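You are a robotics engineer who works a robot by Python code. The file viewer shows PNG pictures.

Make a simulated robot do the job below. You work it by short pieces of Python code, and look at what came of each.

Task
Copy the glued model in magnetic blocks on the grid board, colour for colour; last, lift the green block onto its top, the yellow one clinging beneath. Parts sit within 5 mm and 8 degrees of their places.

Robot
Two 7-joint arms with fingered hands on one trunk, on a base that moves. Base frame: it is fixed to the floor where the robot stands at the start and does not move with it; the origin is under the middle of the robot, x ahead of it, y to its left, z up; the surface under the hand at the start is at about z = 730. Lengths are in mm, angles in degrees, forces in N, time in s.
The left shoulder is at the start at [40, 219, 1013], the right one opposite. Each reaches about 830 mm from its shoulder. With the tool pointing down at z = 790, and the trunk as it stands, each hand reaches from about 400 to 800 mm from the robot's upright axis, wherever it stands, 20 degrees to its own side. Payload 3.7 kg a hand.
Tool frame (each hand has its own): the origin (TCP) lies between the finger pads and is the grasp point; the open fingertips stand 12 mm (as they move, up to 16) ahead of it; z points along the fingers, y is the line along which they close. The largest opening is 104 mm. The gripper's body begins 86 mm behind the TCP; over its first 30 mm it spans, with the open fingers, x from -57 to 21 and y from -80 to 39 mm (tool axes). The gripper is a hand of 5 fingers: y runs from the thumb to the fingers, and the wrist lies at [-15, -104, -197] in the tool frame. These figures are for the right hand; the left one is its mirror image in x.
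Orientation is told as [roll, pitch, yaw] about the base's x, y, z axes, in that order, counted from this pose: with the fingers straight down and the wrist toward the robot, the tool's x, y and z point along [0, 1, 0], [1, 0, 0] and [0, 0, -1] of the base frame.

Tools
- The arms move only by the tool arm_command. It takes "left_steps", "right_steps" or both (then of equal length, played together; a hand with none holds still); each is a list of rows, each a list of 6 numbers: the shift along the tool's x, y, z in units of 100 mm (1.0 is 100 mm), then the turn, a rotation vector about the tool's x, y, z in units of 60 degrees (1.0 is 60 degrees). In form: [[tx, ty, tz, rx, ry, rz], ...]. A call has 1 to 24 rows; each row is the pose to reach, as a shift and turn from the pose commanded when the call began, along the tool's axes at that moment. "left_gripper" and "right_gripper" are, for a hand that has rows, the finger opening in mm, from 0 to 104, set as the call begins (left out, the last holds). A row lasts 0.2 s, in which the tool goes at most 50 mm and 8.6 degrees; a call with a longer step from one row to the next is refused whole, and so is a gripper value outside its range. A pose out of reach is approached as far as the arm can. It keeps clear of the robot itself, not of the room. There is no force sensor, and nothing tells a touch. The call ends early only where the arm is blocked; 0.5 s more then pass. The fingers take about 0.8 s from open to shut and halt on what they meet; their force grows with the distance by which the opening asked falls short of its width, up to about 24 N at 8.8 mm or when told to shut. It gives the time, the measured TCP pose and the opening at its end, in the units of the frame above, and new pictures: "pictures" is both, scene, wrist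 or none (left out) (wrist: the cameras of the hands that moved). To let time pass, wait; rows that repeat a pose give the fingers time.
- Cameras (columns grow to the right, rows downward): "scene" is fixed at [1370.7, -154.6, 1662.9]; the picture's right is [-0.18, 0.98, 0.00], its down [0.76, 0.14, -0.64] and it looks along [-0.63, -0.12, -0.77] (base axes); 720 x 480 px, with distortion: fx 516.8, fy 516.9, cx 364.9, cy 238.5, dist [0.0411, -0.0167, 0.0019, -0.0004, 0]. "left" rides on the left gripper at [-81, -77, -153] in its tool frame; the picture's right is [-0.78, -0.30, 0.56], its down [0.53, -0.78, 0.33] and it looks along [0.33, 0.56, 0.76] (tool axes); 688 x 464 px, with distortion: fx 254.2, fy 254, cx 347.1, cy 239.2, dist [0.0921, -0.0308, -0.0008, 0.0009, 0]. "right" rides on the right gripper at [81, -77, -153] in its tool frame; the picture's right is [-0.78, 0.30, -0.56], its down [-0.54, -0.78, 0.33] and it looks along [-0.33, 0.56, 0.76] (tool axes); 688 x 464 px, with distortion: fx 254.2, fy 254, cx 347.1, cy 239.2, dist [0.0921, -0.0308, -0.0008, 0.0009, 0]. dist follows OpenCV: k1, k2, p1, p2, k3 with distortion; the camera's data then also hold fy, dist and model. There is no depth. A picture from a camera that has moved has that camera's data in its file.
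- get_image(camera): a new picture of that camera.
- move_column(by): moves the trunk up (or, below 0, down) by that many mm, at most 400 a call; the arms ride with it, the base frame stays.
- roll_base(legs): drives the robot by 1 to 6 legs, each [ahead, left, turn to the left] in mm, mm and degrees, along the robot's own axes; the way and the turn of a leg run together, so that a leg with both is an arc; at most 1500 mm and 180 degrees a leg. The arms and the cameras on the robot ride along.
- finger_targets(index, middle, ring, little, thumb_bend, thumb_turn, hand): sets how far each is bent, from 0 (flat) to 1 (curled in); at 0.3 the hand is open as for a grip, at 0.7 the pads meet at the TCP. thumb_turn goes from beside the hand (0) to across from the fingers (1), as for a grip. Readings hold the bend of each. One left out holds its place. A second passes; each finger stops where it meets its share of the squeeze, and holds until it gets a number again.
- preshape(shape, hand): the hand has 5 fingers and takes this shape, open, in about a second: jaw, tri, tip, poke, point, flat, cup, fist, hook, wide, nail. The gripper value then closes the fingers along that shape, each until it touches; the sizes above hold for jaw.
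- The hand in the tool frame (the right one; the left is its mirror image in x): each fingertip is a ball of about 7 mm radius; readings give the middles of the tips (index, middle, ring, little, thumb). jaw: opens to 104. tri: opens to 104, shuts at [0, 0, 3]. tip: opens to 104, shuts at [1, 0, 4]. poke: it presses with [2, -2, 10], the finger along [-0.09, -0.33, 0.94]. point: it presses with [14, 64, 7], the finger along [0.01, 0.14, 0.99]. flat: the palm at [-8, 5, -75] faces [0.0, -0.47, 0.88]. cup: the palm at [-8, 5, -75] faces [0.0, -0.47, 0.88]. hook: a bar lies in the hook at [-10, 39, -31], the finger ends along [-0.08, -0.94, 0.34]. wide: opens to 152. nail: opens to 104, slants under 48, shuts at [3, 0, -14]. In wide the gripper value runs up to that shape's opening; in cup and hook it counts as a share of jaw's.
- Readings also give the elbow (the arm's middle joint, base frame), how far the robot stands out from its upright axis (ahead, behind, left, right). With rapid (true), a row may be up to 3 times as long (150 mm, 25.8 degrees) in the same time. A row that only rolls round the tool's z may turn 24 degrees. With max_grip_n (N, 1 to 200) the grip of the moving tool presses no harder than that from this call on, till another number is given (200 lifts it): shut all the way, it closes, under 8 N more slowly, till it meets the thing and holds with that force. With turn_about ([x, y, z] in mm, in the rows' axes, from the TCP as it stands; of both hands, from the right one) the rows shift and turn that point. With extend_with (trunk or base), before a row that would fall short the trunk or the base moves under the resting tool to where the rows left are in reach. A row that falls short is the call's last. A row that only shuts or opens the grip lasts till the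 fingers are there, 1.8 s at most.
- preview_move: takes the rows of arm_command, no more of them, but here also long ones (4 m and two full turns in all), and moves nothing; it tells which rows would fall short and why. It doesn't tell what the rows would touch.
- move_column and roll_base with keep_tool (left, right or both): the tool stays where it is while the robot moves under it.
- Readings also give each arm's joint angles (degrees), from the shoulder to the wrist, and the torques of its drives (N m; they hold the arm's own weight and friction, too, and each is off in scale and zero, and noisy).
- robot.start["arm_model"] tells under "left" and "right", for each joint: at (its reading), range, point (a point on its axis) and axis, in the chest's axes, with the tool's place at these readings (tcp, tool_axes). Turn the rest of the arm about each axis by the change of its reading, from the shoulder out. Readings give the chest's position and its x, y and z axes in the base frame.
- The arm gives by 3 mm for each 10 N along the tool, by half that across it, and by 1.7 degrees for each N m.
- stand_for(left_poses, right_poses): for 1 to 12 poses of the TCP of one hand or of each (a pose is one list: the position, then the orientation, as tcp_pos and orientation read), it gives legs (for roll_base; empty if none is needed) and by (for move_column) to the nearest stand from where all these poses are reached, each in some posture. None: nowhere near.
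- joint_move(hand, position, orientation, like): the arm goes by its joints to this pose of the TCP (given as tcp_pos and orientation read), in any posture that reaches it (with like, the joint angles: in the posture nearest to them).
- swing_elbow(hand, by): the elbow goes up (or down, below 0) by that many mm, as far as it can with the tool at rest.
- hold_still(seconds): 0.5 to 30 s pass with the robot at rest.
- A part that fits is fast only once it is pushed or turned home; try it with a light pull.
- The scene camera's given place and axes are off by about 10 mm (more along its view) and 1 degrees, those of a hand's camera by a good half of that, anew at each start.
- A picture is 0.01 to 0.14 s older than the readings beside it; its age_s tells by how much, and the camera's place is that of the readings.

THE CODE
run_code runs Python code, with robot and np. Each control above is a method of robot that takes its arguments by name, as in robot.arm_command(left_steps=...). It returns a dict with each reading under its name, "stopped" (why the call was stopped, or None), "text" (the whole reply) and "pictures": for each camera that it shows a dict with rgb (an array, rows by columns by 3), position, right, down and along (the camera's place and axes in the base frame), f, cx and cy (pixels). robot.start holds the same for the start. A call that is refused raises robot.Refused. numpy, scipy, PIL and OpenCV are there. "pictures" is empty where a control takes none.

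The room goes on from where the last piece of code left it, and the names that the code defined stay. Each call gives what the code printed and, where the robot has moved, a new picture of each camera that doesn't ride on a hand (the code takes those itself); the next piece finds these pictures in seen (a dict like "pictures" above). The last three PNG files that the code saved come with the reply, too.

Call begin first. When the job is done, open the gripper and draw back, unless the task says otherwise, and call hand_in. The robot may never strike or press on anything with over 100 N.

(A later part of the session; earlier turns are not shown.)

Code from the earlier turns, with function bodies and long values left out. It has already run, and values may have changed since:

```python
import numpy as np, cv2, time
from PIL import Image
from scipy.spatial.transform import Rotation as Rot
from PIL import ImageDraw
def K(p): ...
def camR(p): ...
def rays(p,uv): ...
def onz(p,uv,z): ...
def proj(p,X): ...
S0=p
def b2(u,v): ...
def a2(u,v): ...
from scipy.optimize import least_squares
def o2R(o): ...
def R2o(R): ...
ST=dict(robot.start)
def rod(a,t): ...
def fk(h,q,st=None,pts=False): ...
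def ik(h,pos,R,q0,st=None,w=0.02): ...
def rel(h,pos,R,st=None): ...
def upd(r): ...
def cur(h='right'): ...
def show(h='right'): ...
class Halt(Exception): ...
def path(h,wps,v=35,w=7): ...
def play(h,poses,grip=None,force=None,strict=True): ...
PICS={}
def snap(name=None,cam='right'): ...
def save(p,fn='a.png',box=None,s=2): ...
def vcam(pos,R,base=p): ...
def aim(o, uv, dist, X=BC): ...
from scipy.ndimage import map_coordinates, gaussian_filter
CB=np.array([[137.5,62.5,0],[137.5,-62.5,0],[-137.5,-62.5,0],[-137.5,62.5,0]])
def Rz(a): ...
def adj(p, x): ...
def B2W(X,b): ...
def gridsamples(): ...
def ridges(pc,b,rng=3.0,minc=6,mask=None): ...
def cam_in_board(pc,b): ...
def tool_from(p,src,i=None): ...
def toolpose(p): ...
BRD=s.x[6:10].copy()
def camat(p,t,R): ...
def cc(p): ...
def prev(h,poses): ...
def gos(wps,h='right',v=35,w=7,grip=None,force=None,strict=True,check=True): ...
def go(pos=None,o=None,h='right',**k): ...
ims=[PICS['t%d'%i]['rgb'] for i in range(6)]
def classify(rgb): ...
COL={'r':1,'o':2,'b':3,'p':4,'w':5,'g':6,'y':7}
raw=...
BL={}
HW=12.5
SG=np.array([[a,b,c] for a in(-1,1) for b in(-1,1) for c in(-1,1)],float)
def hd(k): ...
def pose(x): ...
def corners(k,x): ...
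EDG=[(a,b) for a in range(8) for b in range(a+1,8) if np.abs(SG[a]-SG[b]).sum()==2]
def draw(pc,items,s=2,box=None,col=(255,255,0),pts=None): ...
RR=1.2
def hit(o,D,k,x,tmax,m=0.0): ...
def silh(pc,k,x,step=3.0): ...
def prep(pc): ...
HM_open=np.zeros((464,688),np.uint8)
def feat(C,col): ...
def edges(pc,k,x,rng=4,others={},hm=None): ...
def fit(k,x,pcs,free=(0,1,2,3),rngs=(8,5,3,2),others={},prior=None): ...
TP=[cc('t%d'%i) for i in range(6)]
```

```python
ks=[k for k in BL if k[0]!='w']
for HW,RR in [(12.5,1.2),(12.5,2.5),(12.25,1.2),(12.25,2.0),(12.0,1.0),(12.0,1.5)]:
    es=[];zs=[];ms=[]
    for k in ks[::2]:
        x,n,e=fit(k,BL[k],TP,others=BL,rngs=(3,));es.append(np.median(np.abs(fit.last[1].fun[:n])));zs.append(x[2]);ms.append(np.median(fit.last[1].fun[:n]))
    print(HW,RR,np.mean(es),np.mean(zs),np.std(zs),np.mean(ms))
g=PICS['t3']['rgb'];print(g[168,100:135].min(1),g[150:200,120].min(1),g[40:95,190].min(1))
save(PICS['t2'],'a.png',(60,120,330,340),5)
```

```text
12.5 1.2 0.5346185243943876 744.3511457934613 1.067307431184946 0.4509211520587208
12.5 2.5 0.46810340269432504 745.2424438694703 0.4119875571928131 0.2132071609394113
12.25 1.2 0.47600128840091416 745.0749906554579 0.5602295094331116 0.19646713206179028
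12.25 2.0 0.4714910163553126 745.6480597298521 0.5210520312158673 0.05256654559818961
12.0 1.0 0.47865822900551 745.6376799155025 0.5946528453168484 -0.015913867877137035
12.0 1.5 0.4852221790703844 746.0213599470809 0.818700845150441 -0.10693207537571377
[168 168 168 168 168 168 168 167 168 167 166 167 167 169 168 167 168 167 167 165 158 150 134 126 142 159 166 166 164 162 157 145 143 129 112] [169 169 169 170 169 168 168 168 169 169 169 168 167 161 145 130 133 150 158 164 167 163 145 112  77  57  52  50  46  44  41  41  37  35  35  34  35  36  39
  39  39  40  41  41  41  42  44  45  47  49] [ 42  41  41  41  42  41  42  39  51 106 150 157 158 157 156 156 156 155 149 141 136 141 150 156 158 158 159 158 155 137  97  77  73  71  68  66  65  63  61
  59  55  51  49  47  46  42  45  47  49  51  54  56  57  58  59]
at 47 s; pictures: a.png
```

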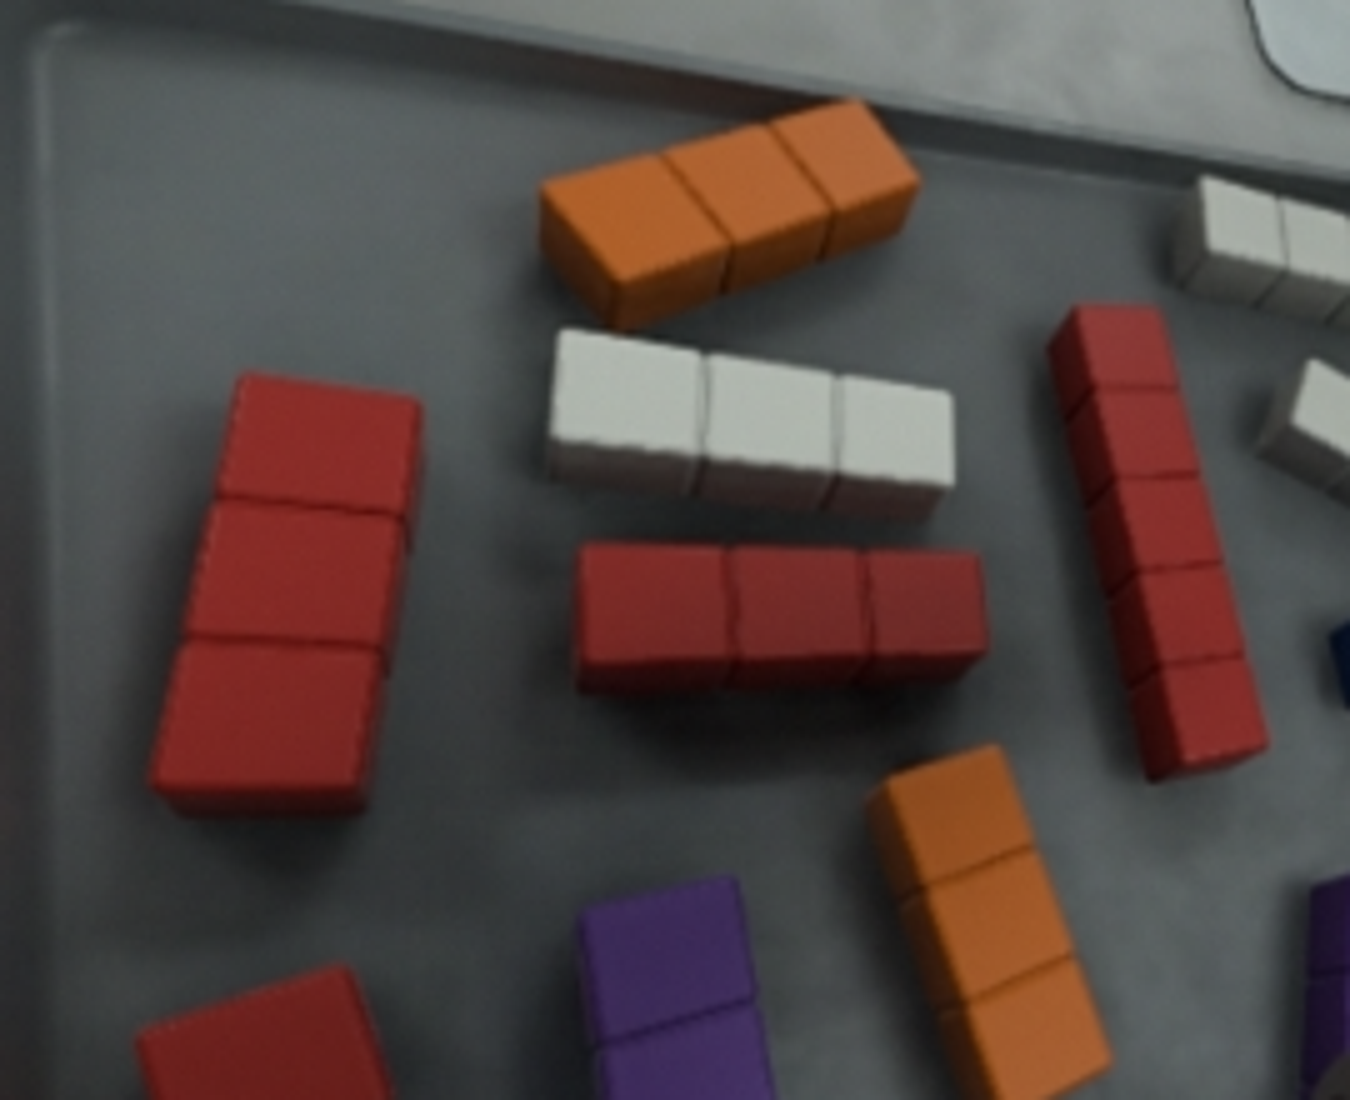

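```python
HW,RR=12.3,1.6
silh0=silh
def silh(pc,k,x,step=3.0):
    if k[0]!='w' or pc.get('wsil'): return silh0(pc,k,x,step)
    h=hd(k)-RR;S=[];Tn=[];N=[]
    for a,b in EDG:
        if SG[a][2]<0 or SG[b][2]<0: continue
        A=SG[a]*h;B=SG[b]*h;L=np.linalg.norm(B-A);e=(B-A)/L;n=(SG[a]+SG[b])/2*[1,1,0]
        for s_ in np.arange(2.0,L-1.9,step): S.append(A+e*s_+(n*.75+[0,0,.66])*RR);Tn.append(e);N.append(n)
    return np.array(S),np.array(Tn),np.array(N)
BL['w3a'][:3]=[424,-68,745];BL['w3d'][:3]=[590,-42,745]
for rep in range(2):
  for k in BL:
    BL[k][2]=745.5
    x,n,e=fit(k,BL[k],TP,free=(0,1,3),others=BL,rngs=(8,5,3,2) if rep==0 else (3,2));BL[k]=x
    if rep: print(k,x,n,'%.2f'%e)
def ortho(pc,z,x0,x1,y0,y1,s=2.5):
    xs=np.arange(x1,x0,-1/s);ys=np.arange(y1,y0,-1/s);Y,X=np.meshgrid(ys,xs)
    uv=proj(pc,np.c_[X.ravel(),Y.ravel(),np.full(X.size,z)]).astype(np.float32).reshape(*X.shape,2)
    return cv2.remap(pc['rgb'],uv[...,0],uv[...,1],cv2.INTER_CUBIC)
im=Image.fromarray(np.median([ortho(pc,745,200,700,-470,90) for pc in TP[:1]+TP[2:]],axis=0).astype(np.uint8));d=ImageDraw.Draw(im)
for k,x in BL.items():
    C=corners(k,x)[[0,2,6,4,0]];d.line([((90-c[1])*2.5,(700-c[0])*2.5) for c in C],fill=(255,255,0));d.text(((90-x[1])*2.5-8,(700-x[0])*2.5-5),k,fill=(0,255,0))
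im.save('a.png')
```

```text
o1a [ 295.17 -313.74  745.5    23.1 ] 134 0.99
b3a [ 307.48 -247.19  745.5    67.48] 271 1.04
r1 [ 316.75 -165.73  745.5     2.45] 134 1.18
r3a [339.75 -88.05 745.5   68.08] 224 0.98
p5 [ 361.06 -222.07  745.5    80.86] 522 1.04
b3b [ 373.19 -346.35  745.5   -19.42] 239 0.84
b1 [ 435.19 -368.73  745.5    31.93] 168 0.93
b3c [ 432.87 -287.13  745.5    58.59] 373 0.94
o3a [ 424.33 -192.14  745.5    87.82] 406 0.75
r3b [ 411.51 -113.33  745.5   -16.09] 345 0.86
w3a [420.3  -71.5  745.5  -20.76] 221 0.66
o3b [435.08 -16.72 745.5   15.97] 192 0.39
p3a [ 517.43 -371.88  745.5   -32.08] 288 1.01
p3b [ 500.29 -254.84  745.5    60.34] 369 0.56
r5 [ 499.55 -116.71  745.5    79.45] 562 0.59
w3b [ 555.21 -298.11  745.5   112.23] 273 0.43
o1b [ 572.15 -234.52  745.5   -16.07] 193 0.53
b3d [ 579.62 -173.11  745.5   -11.08] 415 0.75
w3c [ 582.3  -113.95  745.5   -43.1 ] 336 0.58
w3d [583.76 -44.95 745.5  -20.32] 196 0.32
at 47 s; pictures: a.png
```

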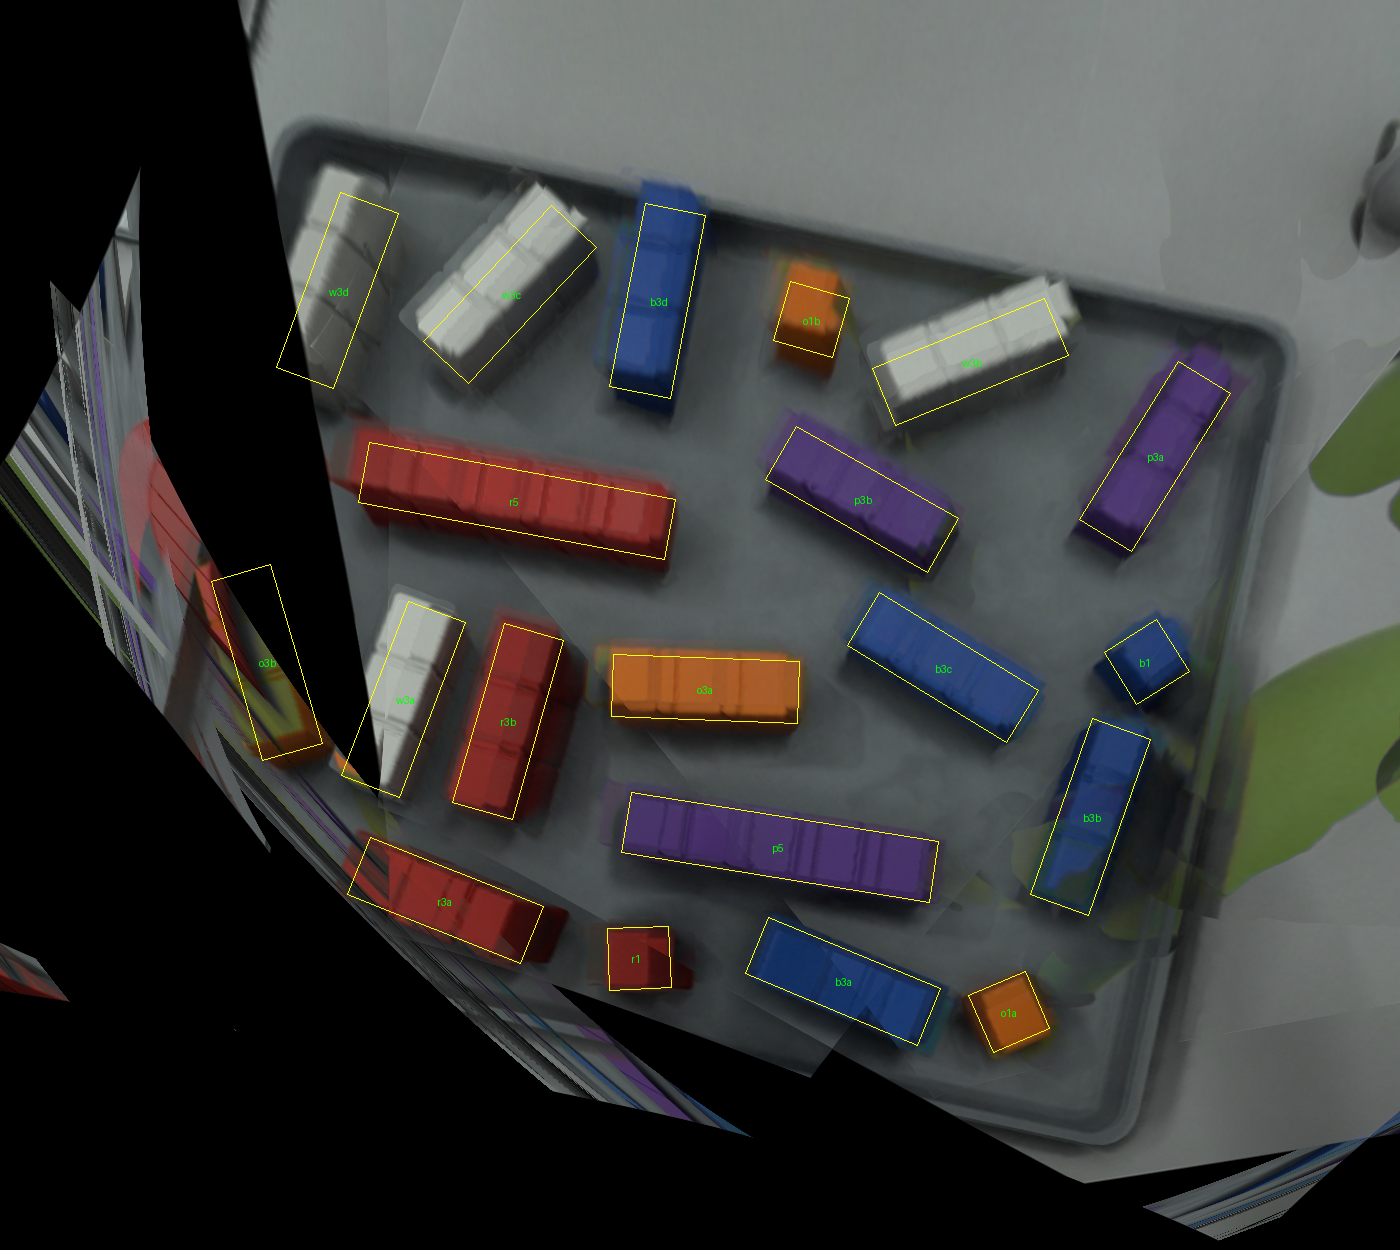

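```python
def grip(w,h='right',force=None,n=3):
    kw={h+'_steps':[[0]*6]*n,h+'_gripper':float(w)}
    if force is not None: kw['max_grip_n']=force
    return upd(robot.arm_command(**kw))
go((450,-430,900),(0,0,0))
ims=[]
for sh in('tip','jaw','tri'):
    upd(robot.preshape(shape=sh,hand='right'))
    for w in(70,45,35,25,15):
        grip(w);print(sh,w,ST['right_gripper_width'],ST['right_bend'],ST['right_fingertips'])
        if w in(45,25):
            p=snap('%s%d'%(sh,w));ims.append(p['rgb'][130:400,220:560])
Image.fromarray(np.vstack([np.hstack(ims[i:i+2]) for i in (0,2,4)])).resize((1360,1620),Image.BICUBIC).save('a.png')
```

```text
tip 70 67.7 [0.43, 0.93, 0.95, 0.96, 0.43, 1.0] [[1.1, 41.2, 4.2], [-8.0, -3.3, -46.3], [-24.9, -6.8, -55.0], [-36.8, -8.3, -62.3], [-0.2, -42.7, 3.6]]
tip 45 43.1 [0.53, 0.93, 0.95, 0.96, 0.54, 1.0] [[-0.2, 29.4, 3.8], [-8.0, -3.3, -46.3], [-24.9, -6.8, -55.0], [-36.0, -7.5, -62.1], [0.2, -30.1, 3.4]]
tip 35 33.9 [0.56, 0.93, 0.95, 0.96, 0.58, 1.0] [[-0.5, 25.3, 4.0], [-8.6, -4.4, -47.4], [-24.9, -6.8, -55.0], [-37.1, -8.2, -62.7], [0.2, -25.0, 2.8]]
tip 25 24.3 [0.61, 0.93, 0.95, 0.96, 0.61, 1.0] [[0.1, 19.2, 4.4], [-8.6, -4.4, -47.4], [-25.1, -6.9, -56.2], [-36.6, -7.9, -61.3], [-0.2, -20.0, 2.9]]
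tip 15 13.5 [0.64, 0.93, 0.95, 0.96, 0.65, 1.0] [[0.4, 14.9, 3.9], [-7.8, -4.1, -47.5], [-25.3, -7.3, -55.3], [-36.7, -8.3, -62.2], [-0.2, -15.0, 2.9]]
jaw 70 70.9 [0.43, 0.43, 0.43, 0.44, 0.43, 0.99] [[5.4, 42.3, 4.1], [-11.1, 41.9, 3.4], [-27.8, 42.3, 0.3], [-41.8, 42.3, -13.4], [0.4, -42.6, 3.9]]
jaw 45 44.5 [0.53, 0.53, 0.53, 0.53, 0.53, 1.0] [[6.5, 29.8, 4.5], [-10.5, 29.0, 4.4], [-27.5, 30.0, 0.8], [-41.5, 31.6, -11.9], [-0.1, -29.3, 3.2]]
jaw 35 34.2 [0.56, 0.57, 0.56, 0.56, 0.56, 1.0] [[5.8, 23.6, 5.0], [-11.2, 24.8, 4.2], [-28.8, 24.7, 0.4], [-42.0, 27.3, -11.7], [-0.2, -24.5, 2.8]]
jaw 25 24.6 [0.6, 0.61, 0.6, 0.6, 0.6, 1.0] [[6.1, 20.1, 3.7], [-11.1, 19.6, 4.2], [-28.2, 19.4, 0.3], [-43.4, 21.4, -11.9], [-0.8, -20.5, 3.7]]
jaw 15 16.2 [0.65, 0.65, 0.64, 0.64, 0.64, 1.0] [[6.0, 14.0, 3.8], [-11.6, 13.7, 4.3], [-28.6, 14.9, -0.5], [-42.8, 17.9, -11.8], [0.3, -14.5, 2.5]]
tri 70 69.6 [0.43, 0.43, 0.95, 0.96, 0.44, 0.99] [[9.3, 42.2, 4.3], [-9.0, 41.7, 4.4], [-25.0, -6.4, -54.9], [-36.8, -8.0, -62.3], [0.0, -42.6, 2.7]]
tri 45 44.0 [0.52, 0.53, 0.95, 0.96, 0.53, 1.0] [[8.9, 29.1, 3.6], [-9.1, 29.3, 4.1], [-25.0, -6.4, -54.9], [-35.8, -7.7, -62.0], [0.2, -29.5, 2.9]]
tri 35 34.0 [0.57, 0.56, 0.95, 0.96, 0.57, 1.0] [[8.0, 24.2, 3.8], [-8.6, 25.0, 3.2], [-25.0, -6.4, -54.9], [-35.6, -7.6, -61.4], [0.3, -24.8, 3.1]]
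tri 25 25.2 [0.6, 0.61, 0.95, 0.96, 0.6, 1.0] [[9.1, 19.6, 3.8], [-9.0, 19.5, 4.1], [-25.2, -6.7, -56.0], [-35.7, -7.8, -61.9], [0.2, -20.4, 2.9]]
tri 15 15.5 [0.64, 0.64, 0.95, 0.96, 0.64, 1.0] [[8.5, 14.1, 3.8], [-9.1, 13.5, 4.1], [-24.9, -6.4, -54.8], [-35.7, -7.8, -61.9], [-0.4, -14.9, 3.2]]
at 71 s; pictures: scene, a.png
```

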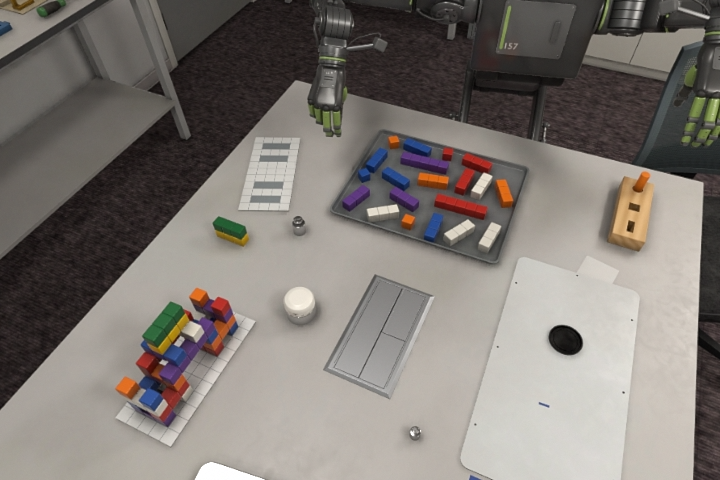

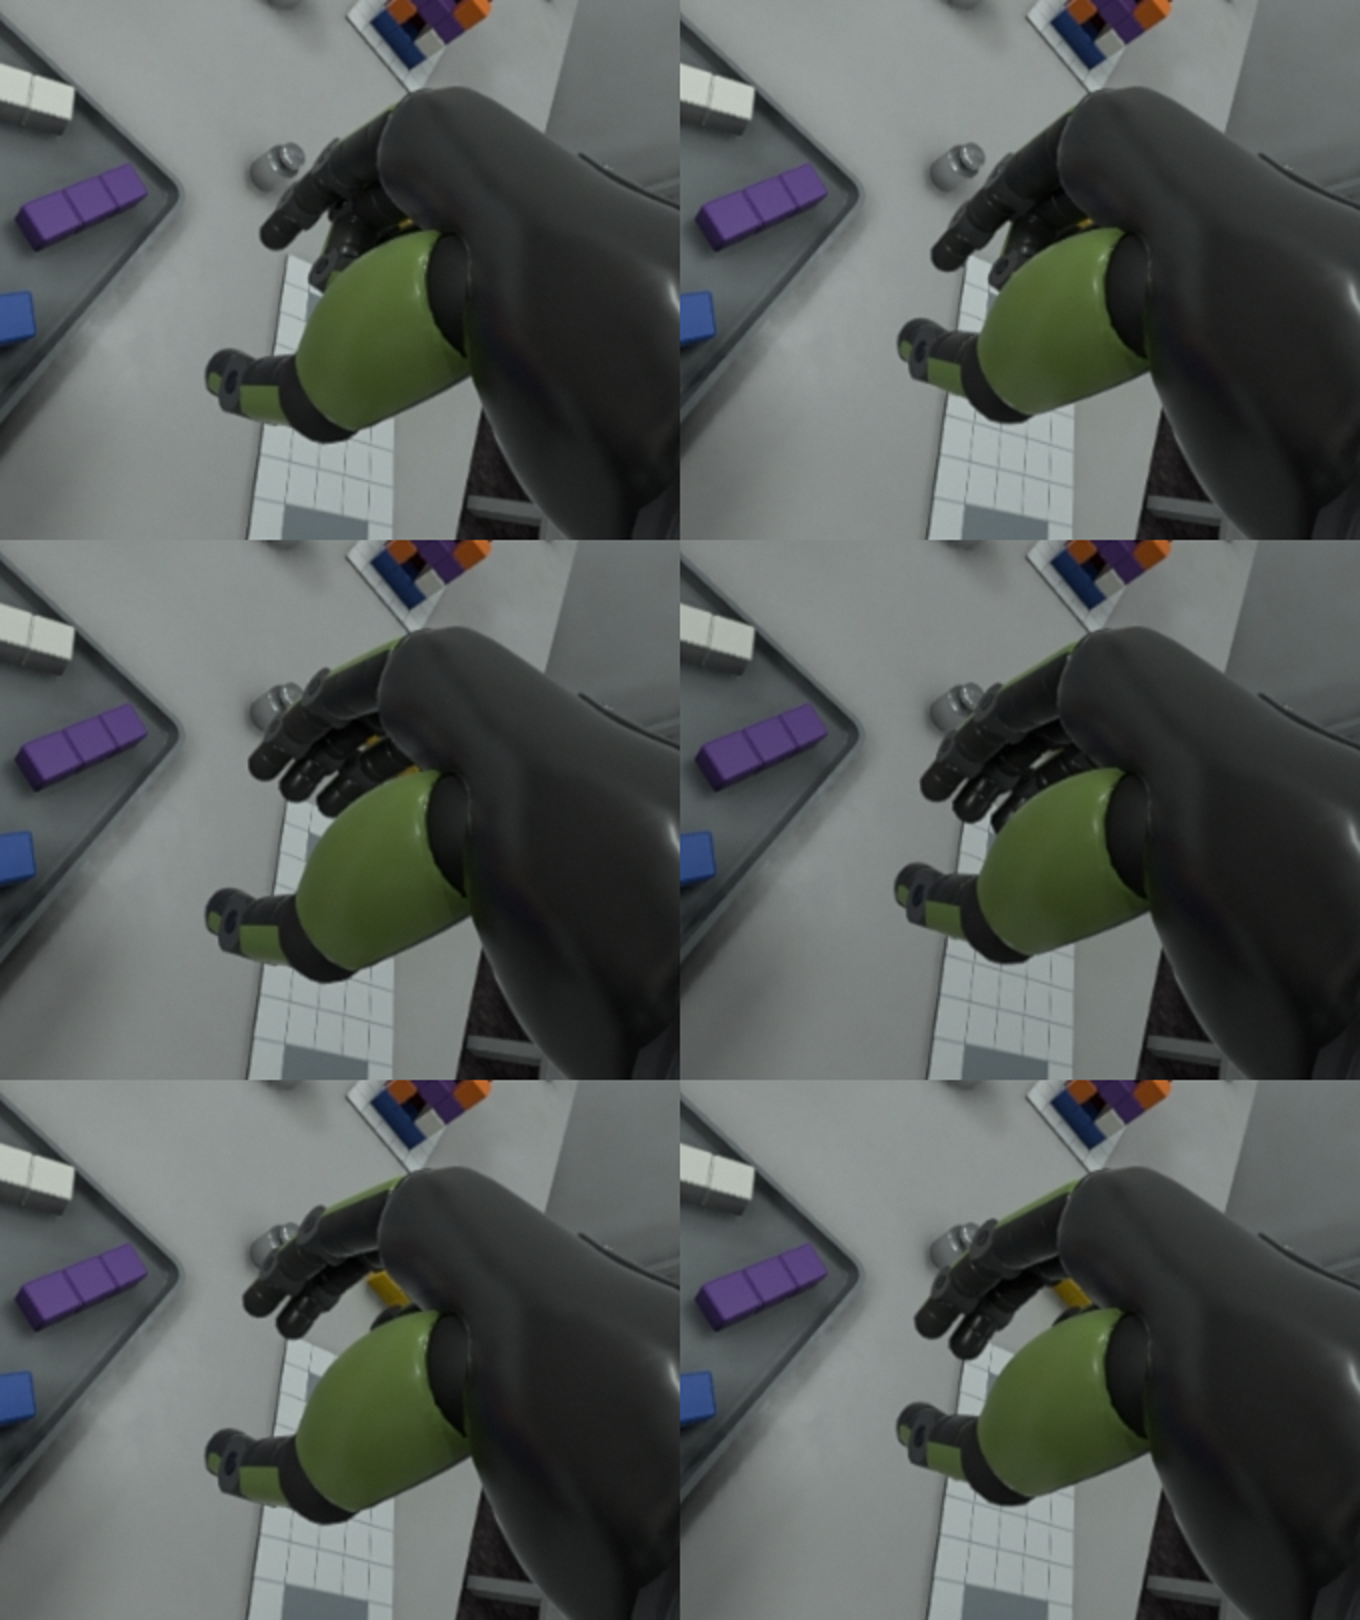

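```python
pl=snap('l0','left');posL,RL=cur('left');LT=np.array([-81,-77,-153.]);LR=RL.T@camR(pl)
def lcam(pos,R):
    d=dict(pl);d['position']=np.array(pos)+R@LT;d['right'],d['down'],d['along']=(R@LR).T;return d
tgt=np.array([520,-230,960.]);campos=tgt+[0,260,20]
q=np.array(ST['left_joint angles']);res=[]
for roll in(0,-20,-40,-60):
  for pitch in(-60,-40,-20,0,20):
    for yaw in(-90,-60,-30,0):
        R=o2R([roll,pitch,yaw]);P=campos-R@LT;c=lcam(P,R);dd=(tgt-campos);dd/=np.linalg.norm(dd)
        if dd@c['along']<.6: continue
        uv=proj(c,[tgt])[0]
        if not(430<uv[0]<600 and 90<uv[1]<330): continue
        qq,e=ik('left',P,R,q)
        if e<1: print(roll,pitch,yaw,P,uv,qq.round(),np.linalg.norm(P-tgt).round())
```

```text
0 -60 -90 [ 601.   -141.    970.18] [451.59 228.89] [  94.    1. -118.   35. -140.  -63. -108.] 121.0
-20 -60 -60 [ 634.1  -120.06  960.95] [523.51 210.7 ] [  93.    8. -114.   46. -134.  -47. -110.] 158.0
-20 -40 -60 [ 625.2  -104.65  898.14] [487.3 121.5] [  99.    7. -129.   49. -140.  -43.  -93.] 175.0
-40 -60 -60 [ 581.11 -148.44  962.05] [431.44 263.02] [  89.   -1. -117.   32. -136.  -67.  -93.] 102.0
-60 -60 -30 [ 617.33 -132.43  973.36] [507.38 292.32] [  87.    6. -108.   44. -130.  -53. -100.] 138.0
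-60 -40 -30 [ 606.72 -126.3   917.16] [499.95 238.21] [  90.   10. -116.   53. -130.  -42.  -87.] 142.0
-60 0 -30 [540.68 -88.18 833.35] [551.77 124.37] [  66.   21.  -68.   71.  -67.   43. -164.] 191.0
at 71 s; pictures: none, as the robot has not moved
```

```python
def toolcam(p): return camat(p,np.zeros(3),np.eye(3))
def plane_view(p,x,s=5):
    pc=toolcam(p);Y,Z=np.meshgrid(np.arange(-70,70,1/s),np.arange(-80,30,1/s))
    uv=proj(pc,np.c_[np.full(Y.size,x),Y.ravel(),Z.ravel()]).astype(np.float32).reshape(*Y.shape,2)
    im=cv2.remap(np.clip(p['rgb']*1.8,0,255).astype(np.uint8),uv[...,0],uv[...,1],cv2.INTER_CUBIC);im=Image.fromarray(im);d=ImageDraw.Draw(im)
    for y in range(-70,70,10): d.line([((y+70)*s,0),((y+70)*s,6)],fill='yellow');d.text(((y+70)*s,8),str(y))
    for z in range(-80,30,10): d.line([(0,(z+80)*s),(6,(z+80)*s)],fill='yellow');d.text((8,(z+80)*s),str(z))
    for t in p['st']['right_fingertips']:
        if abs(t[0]-x)<4: d.ellipse([(t[1]+70-7)*s,(t[2]+80-7)*s,(t[1]+70+7)*s,(t[2]+80+7)*s],outline='red')
    return np.array(im)
Image.fromarray(np.vstack([np.hstack([plane_view(PICS[k],9),plane_view(PICS[k],0)]) for k in('tri25','tri45')])).save('a.png')
```

```text
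at 71 s; pictures: a.png
```

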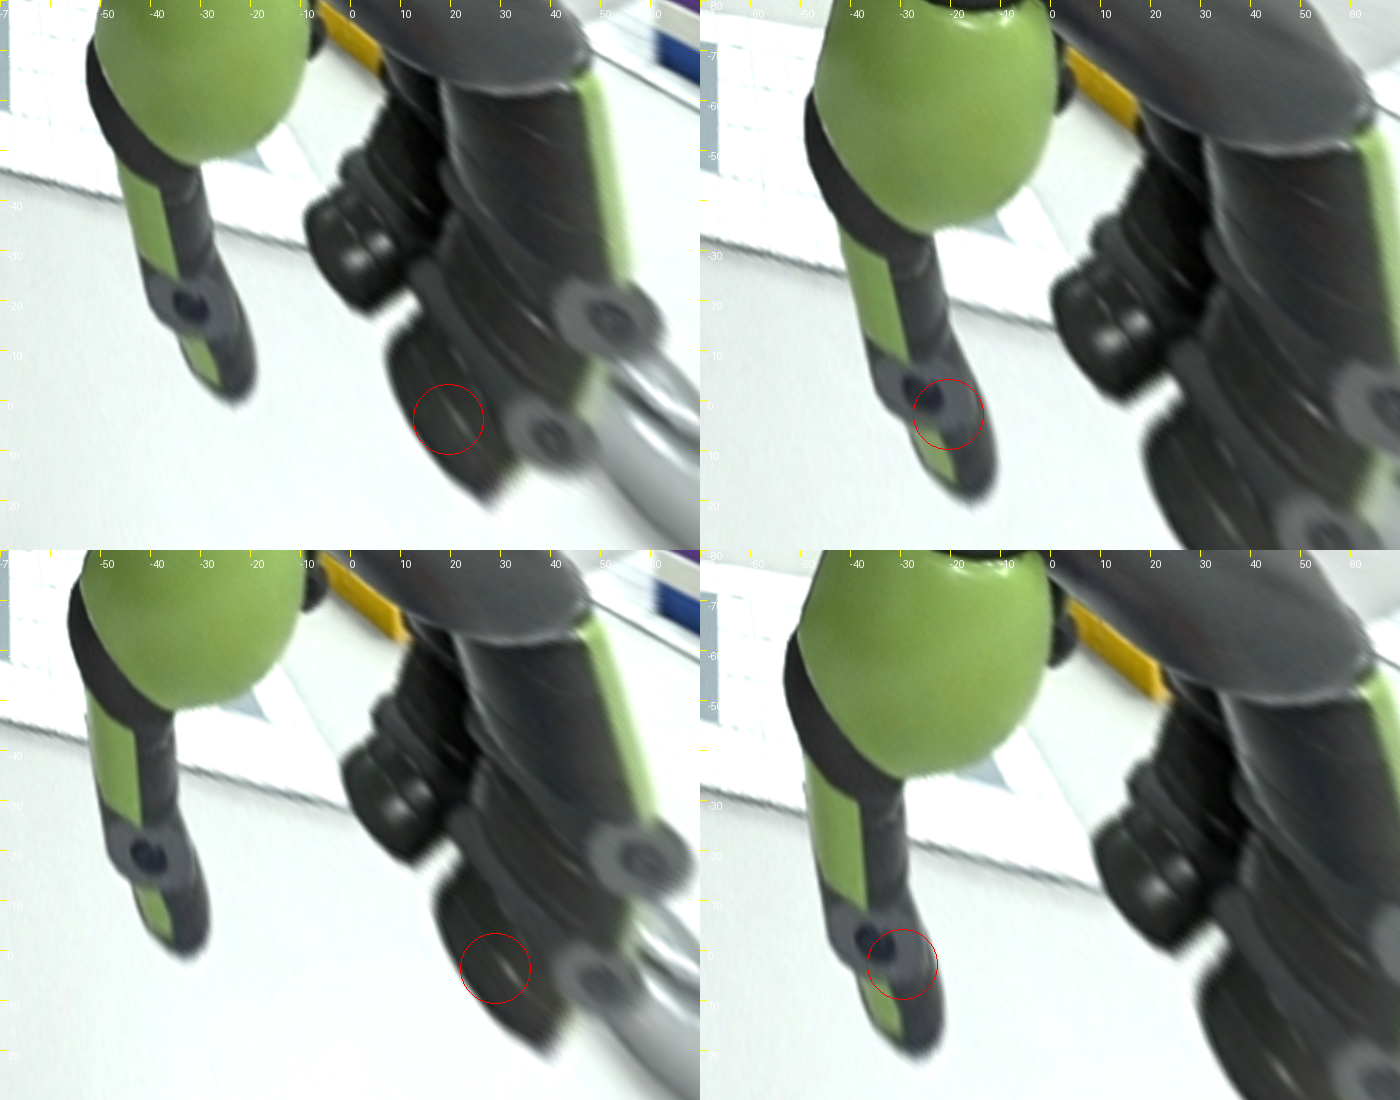

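```python
# target: (colour+len, j, i, layer, along?)   i=+1: left (+y)
TG=[('b3',1,0,0,0),('r3',3,0,0,0),('w3',7,0,0,0),('p3',9,0,0,0),
('o3',2,1,1,1),('w3',2,-1,1,1),('r3',8,1,1,1),('b3',8,-1,1,1),
('p3',1,0,2,0),('b3',3,0,2,0),('o3',7,0,2,0),('w3',9,0,2,0),
('r1',1,1,3,0),('o1',1,-1,3,0),('b1',9,1,3,0),('o1',9,-1,3,0),('p5',5,1,3,1),('r5',5,-1,3,1),
('w3',4,0,4,0),('b3',6,0,4,0),('y3',5,0,5,1),('g3',5,0,6,1)]
def tpose(n,b=None):
    b=BRD if b is None else b;c,j,i,l,al=TG[n]
    return np.r_[B2W([(j-5)*25,i*25,12.5+25*l],b),b[3]+(0 if al else 90)]
RGB={'r':(190,35,35),'o':(230,115,30),'b':(35,75,170),'p':(105,50,150),'w':(225,225,215),'g':(35,120,55),'y':(225,185,25)}
def render(pc,items,box,s):
    xs=np.arange(box[0],box[2],1/s)+.5/s-.5;ys=np.arange(box[1],box[3],1/s)+.5/s-.5;U,V=np.meshgrid(xs,ys);D=rays(pc,np.c_[U.ravel(),V.ravel()])
    best=np.full(len(D),1e9);out=np.full((len(D),3),140.)
    for k,x in items.items():
        t,R=pose(x);ol=R.T@(pc['position']-t);Dl=D@R;h=hd(k);a=(-h-ol)/Dl;b=(h-ol)/Dl;m=np.minimum(a,b);t0=m.max(1);ax=m.argmax(1);ok=(t0<np.maximum(a,b).min(1))&(t0<best)
        best[ok]=t0[ok];out[ok]=np.array(RGB[k[0]])*np.array([.65,.8,1])[ax[ok]][:,None]
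    return out.reshape(*U.shape,3).astype(np.uint8)
# model board pose from hand views
pm=cc('m2');uv=proj(PICS['m2'],[(990,-570,800)])[0].astype(int);o2=uv-[100,90]
obs={'m2':(o2,[(None),(797,677),(558,851),(126,574)])}
uv=proj(PICS['m1'],[(990,-570,800)])[0].astype(int);obs['m1']=(uv-[100,90],[None,(709,597),(468,752),(196,531)])
def f(b):
    return np.concatenate([proj(cc(k),B2W(CB[i],np.r_[b[:2],BRD[2],b[2]]))[0]-(o+(np.array(c)+.5)/5-.5) for k,(o,cs) in obs.items() for i,c in enumerate(cs) if c])
s=least_squares(f,[1010,-600,-14]);MB=np.r_[s.x[:2],BRD[2],s.x[2]];print(MB,s.fun)
s=least_squares(lambda b:(proj(S0,B2W(CB[[1,0,3]],np.r_[b[:2],732,b[2]]))-np.array([a2(90,886),a2(425,1062),a2(937,310)])).ravel(),[990,-570,-14]);MBs=np.r_[s.x[:2],732,s.x[2]]
def side(pc,b,box,s):
    it={TG[n][0]+str(n):tpose(n,b) for n in range(22)}
    return np.hstack([np.array(Image.fromarray(pc['rgb']).crop(box).resize(((box[2]-box[0])*s,(box[3]-box[1])*s),Image.BICUBIC)),render(pc,it,box,s)])
Image.fromarray(side(S0,MBs,(105,280,265,450),4)).save('a.png')
Image.fromarray(side(pm,MB,(o2[0]+20,0,o2[0]+180,160),4)).save('b.png')
pc=cc('t0');u=proj(pc,[MB[:3]+[0,0,80]])[0].astype(int);Image.fromarray(side(pc,MB,(u[0]-60,u[1]-60,u[0]+60,u[1]+60),5)).save('c.png')
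```

```text
[1005.73 -601.3   734.1   -13.48] [ 0.26 -1.14  0.58  0.52 -1.6  -1.28  1.57  0.09  1.25  1.26  0.47 -0.03]
at 71 s; pictures: a.png, b.png, c.png
```

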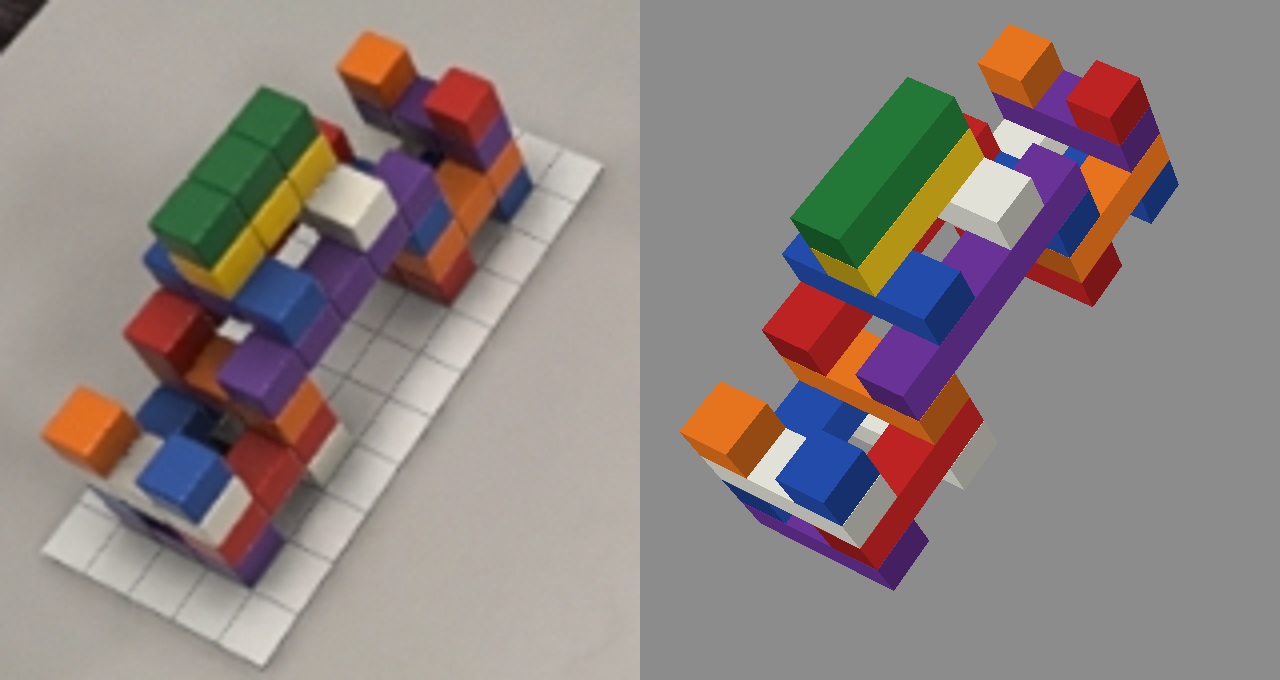

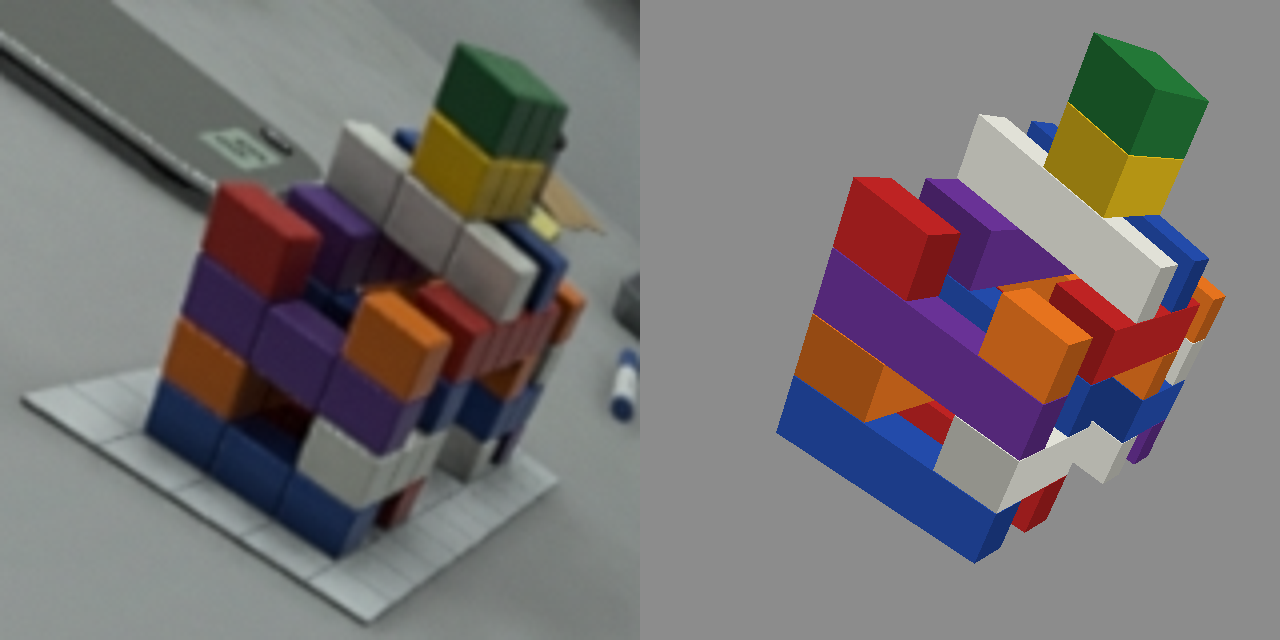

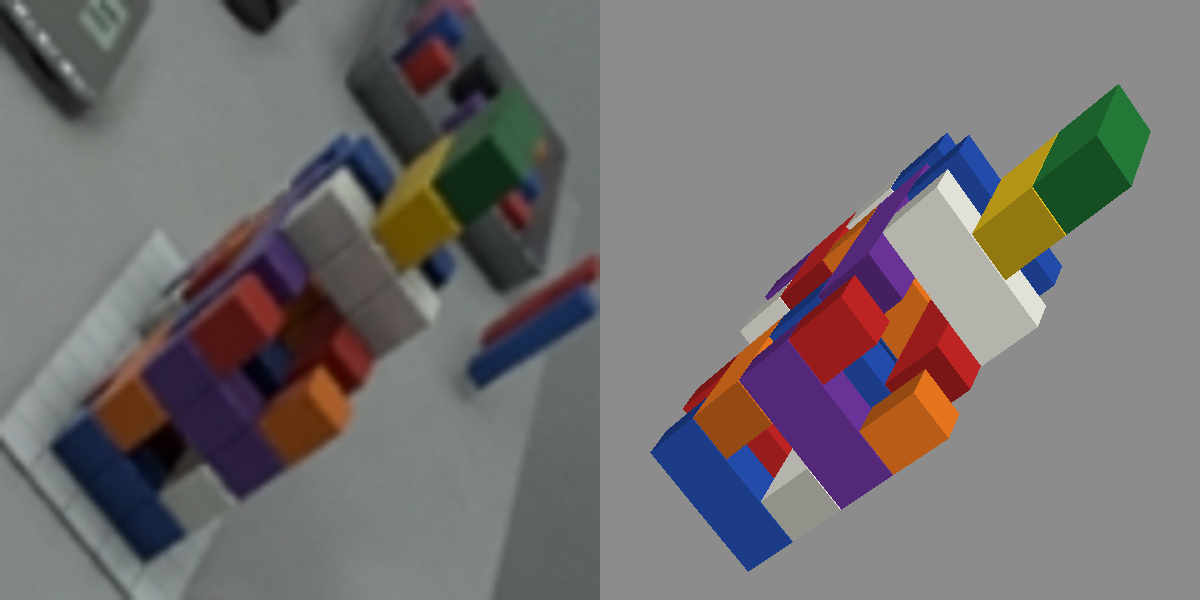

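```python
def fingers(w):
    P=[]
    for sx in(-1,1):
        a=np.array([9*sx,w/2+7,4,7.2]);b=np.array([10*sx+1,w/2+13.5,-11.5,8.5]);c=np.array([11*sx+2,w/2+22,-32,10])
        P+=list(np.linspace(a,b,6))+list(np.linspace(b,c,5))
    a=np.array([0,-w/2-7.3,3,7.5]);b=np.array([0,-w/2-20,-19.4,10]);c=np.array([0,-w/2-27,-50,12])
    P+=list(np.linspace(a,b,8))+list(np.linspace(b,c,5))
    return np.array(P)
TRAY=np.array([[656,-24],[568,-430],[240,-362],[328,44.]])
def clear(pos,R,w,items,skip=(),tray=True):
    F=fingers(w);W=F[:,:3]@R.T+pos;best=(99,None)
    for k,x in items.items():
        if k in skip: continue
        t,Rb=pose(x);d=(np.linalg.norm(np.clip(np.abs((W-t)@Rb)-(hd(k)+.2),0,None),axis=1)-F[:,3]).min()
        if d<best[0]: best=(round(d,1),k)
    if tray:
        for a,b in zip(TRAY,np.roll(TRAY,-1,0)):
            e=(b-a)/np.linalg.norm(b-a);n=np.array([e[1],-e[0]]);s=(W[:,:2]-a)@n
            d=(np.hypot(np.clip(np.abs(s-4)-5,0,None),np.clip(W[:,2]-747,0,None))-F[:,3]).min()
            if d<best[0]: best=(round(d,1),'rim')
    return best
def wrap(a,m=360): return (a+m/2)%m-m/2
QS=[np.array(q,float) for q in([-25,90,42,110,80,-70,20],[45,110,-50,100,80,-60,30],[70,40,-60,80,80,-60,-30])]
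def reach(P,o,dz=0):
    st=dict(ST);st['chest position']=np.array([0,-1,1020.+dz]);out=[ik('right',np.array(P),o2R(o),q,st) for q in QS];q,e=min(out,key=lambda t:t[1]);return e<1,q
for k,x in BL.items():
    o=[]
    for end in(0,1):
        if end and k[1]=='5': continue
        for fl in(0,180):
            yaw=wrap(x[3]-90+90*end+fl);P=x[:3]+[0,0,8.5];w=(int(k[1])*25 if end else 25)+9
            if abs(yaw)>135: continue
            c=clear(P,o2R([0,0,yaw]),w,BL,(k,));r=reach(P,[0,0,yaw]);r2=reach(P+[0,0,70],[0,0,yaw])
            o.append('%s%4d c=%s %d%d el%d'%('E' if end else 'S',yaw,'%.1f/%s'%c,r[0],r2[0],r[1][3]))
    print(k,' | '.join(o))
for n in range(22):
    x=tpose(n);print(n,TG[n],x,[(yaw,)+(lambda r:(r[0],int(r[1][3])))(reach(x[:3]+[0,0,9+dz],[0,0,yaw])) for yaw in(9.6,-80.4) for dz in (0,40)])
```

```text
o1a S -66 c=-0.3/b3a 00 el140 | S 113 c=-4.9/b3a 11 el113 | E  23 c=5.8/b3a 00 el140
b3a S -22 c=-1.2/p5 00 el140 | E  67 c=-2.4/o1a 11 el132 | E-112 c=-6.9/o1a 00 el121
r1 S -87 c=5.0/b3a 01 el123 | S  92 c=2.9/rim 11 el127 | E   2 c=-3.4/rim 00 el140
r3a S -21 c=0.1/rim 11 el137 | E  68 c=4.9/r1 11 el132 | E-111 c=3.1/r1 00 el100
p5 S  -9 c=-8.0/b3a 00 el140
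b3b S-109 c=1.7/rim 11 el115 | S  70 c=2.5/rim 11 el107 | E -19 c=-5.4/b1 11 el136
b1 S -58 c=-4.2/rim 11 el119 | S 121 c=-6.7/b3b 11 el70 | E  31 c=0.8/rim 11 el108
b3c S -31 c=6.7/p3b 11 el127 | E  58 c=0.8/b3b 11 el107 | E-121 c=0.9/b3b 01 el92
o3a S  -2 c=5.8/p5 11 el131 | E  87 c=-1.7/r3b 11 el103 | E -92 c=-1.5/r3b 11 el105
r3b S-106 c=-6.3/w3a 01 el92 | S  73 c=-6.2/w3a 11 el114 | E -16 c=0.4/r3a 11 el128
w3a S-110 c=-6.0/r3b 01 el82 | S  69 c=-5.9/r3b 11 el113 | E -20 c=-1.2/r3a 11 el121
o3b S -74 c=0.7/rim 11 el88 | S 105 c=-2.8/rim 11 el91 | E  15 c=-4.2/rim 11 el118
p3a S-122 c=4.8/rim 11 el68 | S  57 c=7.1/rim 11 el75 | E -32 c=-2.5/rim 11 el105
p3b S -29 c=-0.2/w3b 11 el113 | E  60 c=19.8/r5 11 el93 | E-119 c=12.9/b3c 11 el75
r5 S -10 c=8.9/r3b 11 el111
w3b S  22 c=0.0/rim 11 el92 | E 112 c=-2.2/rim 11 el31 | E -67 c=-4.2/rim 11 el87
o1b S-106 c=-4.8/w3b 11 el55 | S  73 c=0.6/w3b 11 el64 | E -16 c=-2.4/rim 11 el97
b3d S-101 c=-0.8/w3c 11 el50 | S  78 c=-3.7/w3c 11 el62 | E -11 c=-1.6/rim 11 el94
w3c S-133 c=7.7/b3d 00 el7 | S  46 c=10.6/b3d 11 el81 | E -43 c=-4.2/rim 11 el81
w3d S-110 c=-3.0/rim 00 el12 | S  69 c=-4.0/rim 11 el67 | E -20 c=0.8/rim 11 el81
0 ('b3', 1, 0, 0, 0) [ 356.78 -630.58  746.6    99.62] [(9.6, np.True_, 78), (9.6, np.True_, 79), (-80.4, np.True_, 98), (-80.4, np.True_, 99)]
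1 ('r3', 3, 0, 0, 0) [ 406.08 -622.23  746.6    99.62] [(9.6, np.True_, 72), (9.6, np.True_, 73), (-80.4, np.True_, 90), (-80.4, np.True_, 92)]
2 ('w3', 7, 0, 0, 0) [ 504.67 -605.51  746.6    99.62] [(9.6, np.True_, 54), (9.6, np.True_, 56), (-80.4, np.True_, 69), (-80.4, np.True_, 71)]
3 ('p3', 9, 0, 0, 0) [ 553.97 -597.15  746.6    99.62] [(9.6, np.True_, 39), (9.6, np.True_, 41), (-80.4, np.True_, 54), (-80.4, np.True_, 56)]
4 ('o3', 2, 1, 1, 1) [ 377.25 -601.76  771.6     9.62] [(9.6, np.True_, 83), (9.6, np.True_, 84), (-80.4, np.True_, 101), (-80.4, np.True_, 101)]
5 ('w3', 2, -1, 1, 1) [ 385.61 -651.05  771.6     9.62] [(9.6, np.True_, 68), (9.6, np.True_, 68), (-80.4, np.True_, 90), (-80.4, np.True_, 90)]
6 ('r3', 8, 1, 1, 1) [ 525.14 -576.68  771.6     9.62] [(9.6, np.True_, 59), (9.6, np.True_, 60), (-80.4, np.True_, 69), (-80.4, np.True_, 70)]
7 ('b3', 8, -1, 1, 1) [ 533.5  -625.98  771.6     9.62] [(9.6, np.True_, 36), (9.6, np.True_, 37), (-80.4, np.True_, 56), (-80.4, np.True_, 57)]
8 ('p3', 1, 0, 2, 0) [ 356.78 -630.58  796.6    99.62] [(9.6, np.True_, 79), (9.6, np.True_, 79), (-80.4, np.True_, 100), (-80.4, np.True_, 100)]
9 ('b3', 3, 0, 2, 0) [ 406.08 -622.23  796.6    99.62] [(9.6, np.True_, 74), (9.6, np.True_, 74), (-80.4, np.True_, 92), (-80.4, np.True_, 92)]
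10 ('o3', 7, 0, 2, 0) [ 504.67 -605.51  796.6    99.62] [(9.6, np.True_, 56), (9.6, np.True_, 56), (-80.4, np.True_, 71), (-80.4, np.True_, 71)]
11 ('w3', 9, 0, 2, 0) [ 553.97 -597.15  796.6    99.62] [(9.6, np.True_, 42), (9.6, np.True_, 42), (-80.4, np.True_, 56), (-80.4, np.True_, 56)]
12 ('r1', 1, 1, 3, 0) [ 352.6  -605.94  821.6    99.62] [(9.6, np.True_, 86), (9.6, np.True_, 86), (-80.4, np.True_, 105), (-80.4, np.True_, 104)]
13 ('o1', 1, -1, 3, 0) [ 360.96 -655.23  821.6    99.62] [(9.6, np.True_, 71), (9.6, np.True_, 70), (-80.4, np.True_, 94), (-80.4, np.True_, 93)]
14 ('b1', 9, 1, 3, 0) [ 549.79 -572.51  821.6    99.62] [(9.6, np.True_, 53), (9.6, np.True_, 52), (-80.4, np.True_, 63), (-80.4, np.True_, 62)]
15 ('o1', 9, -1, 3, 0) [ 558.15 -621.8   821.6    99.62] [(9.6, np.True_, 25), (9.6, np.True_, 23), (-80.4, np.True_, 48), (-80.4, np.True_, 47)]
16 ('p5', 5, 1, 3, 1) [ 451.2  -589.22  821.6     9.62] [(9.6, np.True_, 74), (9.6, np.True_, 74), (-80.4, np.True_, 88), (-80.4, np.True_, 87)]
17 ('r5', 5, -1, 3, 1) [ 459.56 -638.52  821.6     9.62] [(9.6, np.True_, 57), (9.6, np.True_, 56), (-80.4, np.True_, 76), (-80.4, np.True_, 76)]
18 ('w3', 4, 0, 4, 0) [ 430.73 -618.05  846.6    99.62] [(9.6, np.True_, 70), (9.6, np.True_, 68), (-80.4, np.True_, 87), (-80.4, np.True_, 86)]
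19 ('b3', 6, 0, 4, 0) [ 480.03 -609.69  846.6    99.62] [(9.6, np.True_, 61), (9.6, np.True_, 60), (-80.4, np.True_, 77), (-80.4, np.True_, 75)]
20 ('y3', 5, 0, 5, 1) [ 455.38 -613.87  871.6     9.62] [(9.6, np.True_, 65), (9.6, np.True_, 63), (-80.4, np.True_, 81), (-80.4, np.True_, 79)]
21 ('g3', 5, 0, 6, 1) [ 455.38 -613.87  896.6     9.62] [(9.6, np.True_, 64), (9.6, np.True_, 61), (-80.4, np.True_, 80), (-80.4, np.True_, 78)]
at 71 s; pictures: none, as the robot has not moved
```

```python
import matplotlib;matplotlib.use('Agg');import matplotlib.pyplot as plt
fig,ax=plt.subplots(4,3,figsize=(16,13))
segs=[(0,.45,.62,[0,1,3,4,5]),(1,.55,.9,[0,5]),(2,.2,.6,[2,3,5]),(3,.2,.8,[1,2,3])]
for r_,(si,t0,t1,vs) in enumerate(segs):
    a,b=TRAY[si],TRAY[(si+1)%4];e=(b-a)/np.linalg.norm(b-a);n=np.array([e[1],-e[0]]);ss=np.arange(-15,30,.25)
    if si==0: t0,t1=.52,.66
    for c_,z in enumerate((738,743,748)):
        for v in vs:
            pc=prep(TP[v]);pr=[]
            for t in np.linspace(t0,t1,15):
                uv=proj(pc,np.c_[a+(b-a)*t+ss[:,None]*n,np.full(len(ss),z)]);pr.append(map_coordinates(pc['fl'].mean(2),[uv[:,1],uv[:,0]],order=1,cval=np.nan))
            ax[r_,c_].plot(ss,np.nanmedian(pr,0),label='t%d'%v)
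        ax[r_,c_].set_title('side %d z %d'%(si,z));ax[r_,c_].legend();ax[r_,c_].grid()
plt.tight_layout();plt.savefig('a.png',dpi=90);plt.close()
save(PICS['t5'],'b.png',(0,230,240,370),6)
```

```text
Traceback (most recent call last):
  File "code23", line 2, in <module>
    import matplotlib;matplotlib.use('Agg');import matplotlib.pyplot as plt
    ^^^^^^^^^^^^^^^^^
ModuleNotFoundError: No module named 'matplotlib'
at 71 s; pictures: none, as the robot has not moved
```

```python
im=Image.new('RGB',(1500,1200),'white');d=ImageDraw.Draw(im);cols=['red','green','blue','orange','purple','black']
segs=[(0,.52,.66,[0,1,3,4,5]),(1,.55,.9,[0,5]),(2,.2,.6,[2,3,5]),(3,.2,.8,[1,2,3])]
for r_,(si,t0,t1,vs) in enumerate(segs):
    a,b=TRAY[si],TRAY[(si+1)%4];e=(b-a)/np.linalg.norm(b-a);n=np.array([e[1],-e[0]]);ss=np.arange(-15,30,.25)
    for c_,z in enumerate((738,743,748)):
        ox,oy=c_*500,r_*300
        for s_ in range(-15,30,5): d.line([(ox+(s_+15)*10,oy),(ox+(s_+15)*10,oy+280)],fill=(220,220,220));d.text((ox+(s_+15)*10,oy+282),str(s_),fill='black')
        d.text((ox+300,oy+5),'side %d z %d'%(si,z),fill='black')
        for v in vs:
            pc=prep(TP[v]);pr=[]
            for t in np.linspace(t0,t1,15):
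                uv=proj(pc,np.c_[a+(b-a)*t+ss[:,None]*n,np.full(len(ss),z)]);pr.append(map_coordinates(pc['fl'].mean(2),[uv[:,1],uv[:,0]],order=1))
            d.line([(ox+(s_+15)*10,oy+280-2*g) for s_,g in zip(ss,np.median(pr,0))],fill=cols[v])
im.save('a.png')
save(PICS['t5'],'b.png',(0,230,240,370),6)
```

```text
at 71 s; pictures: a.png, b.png
```

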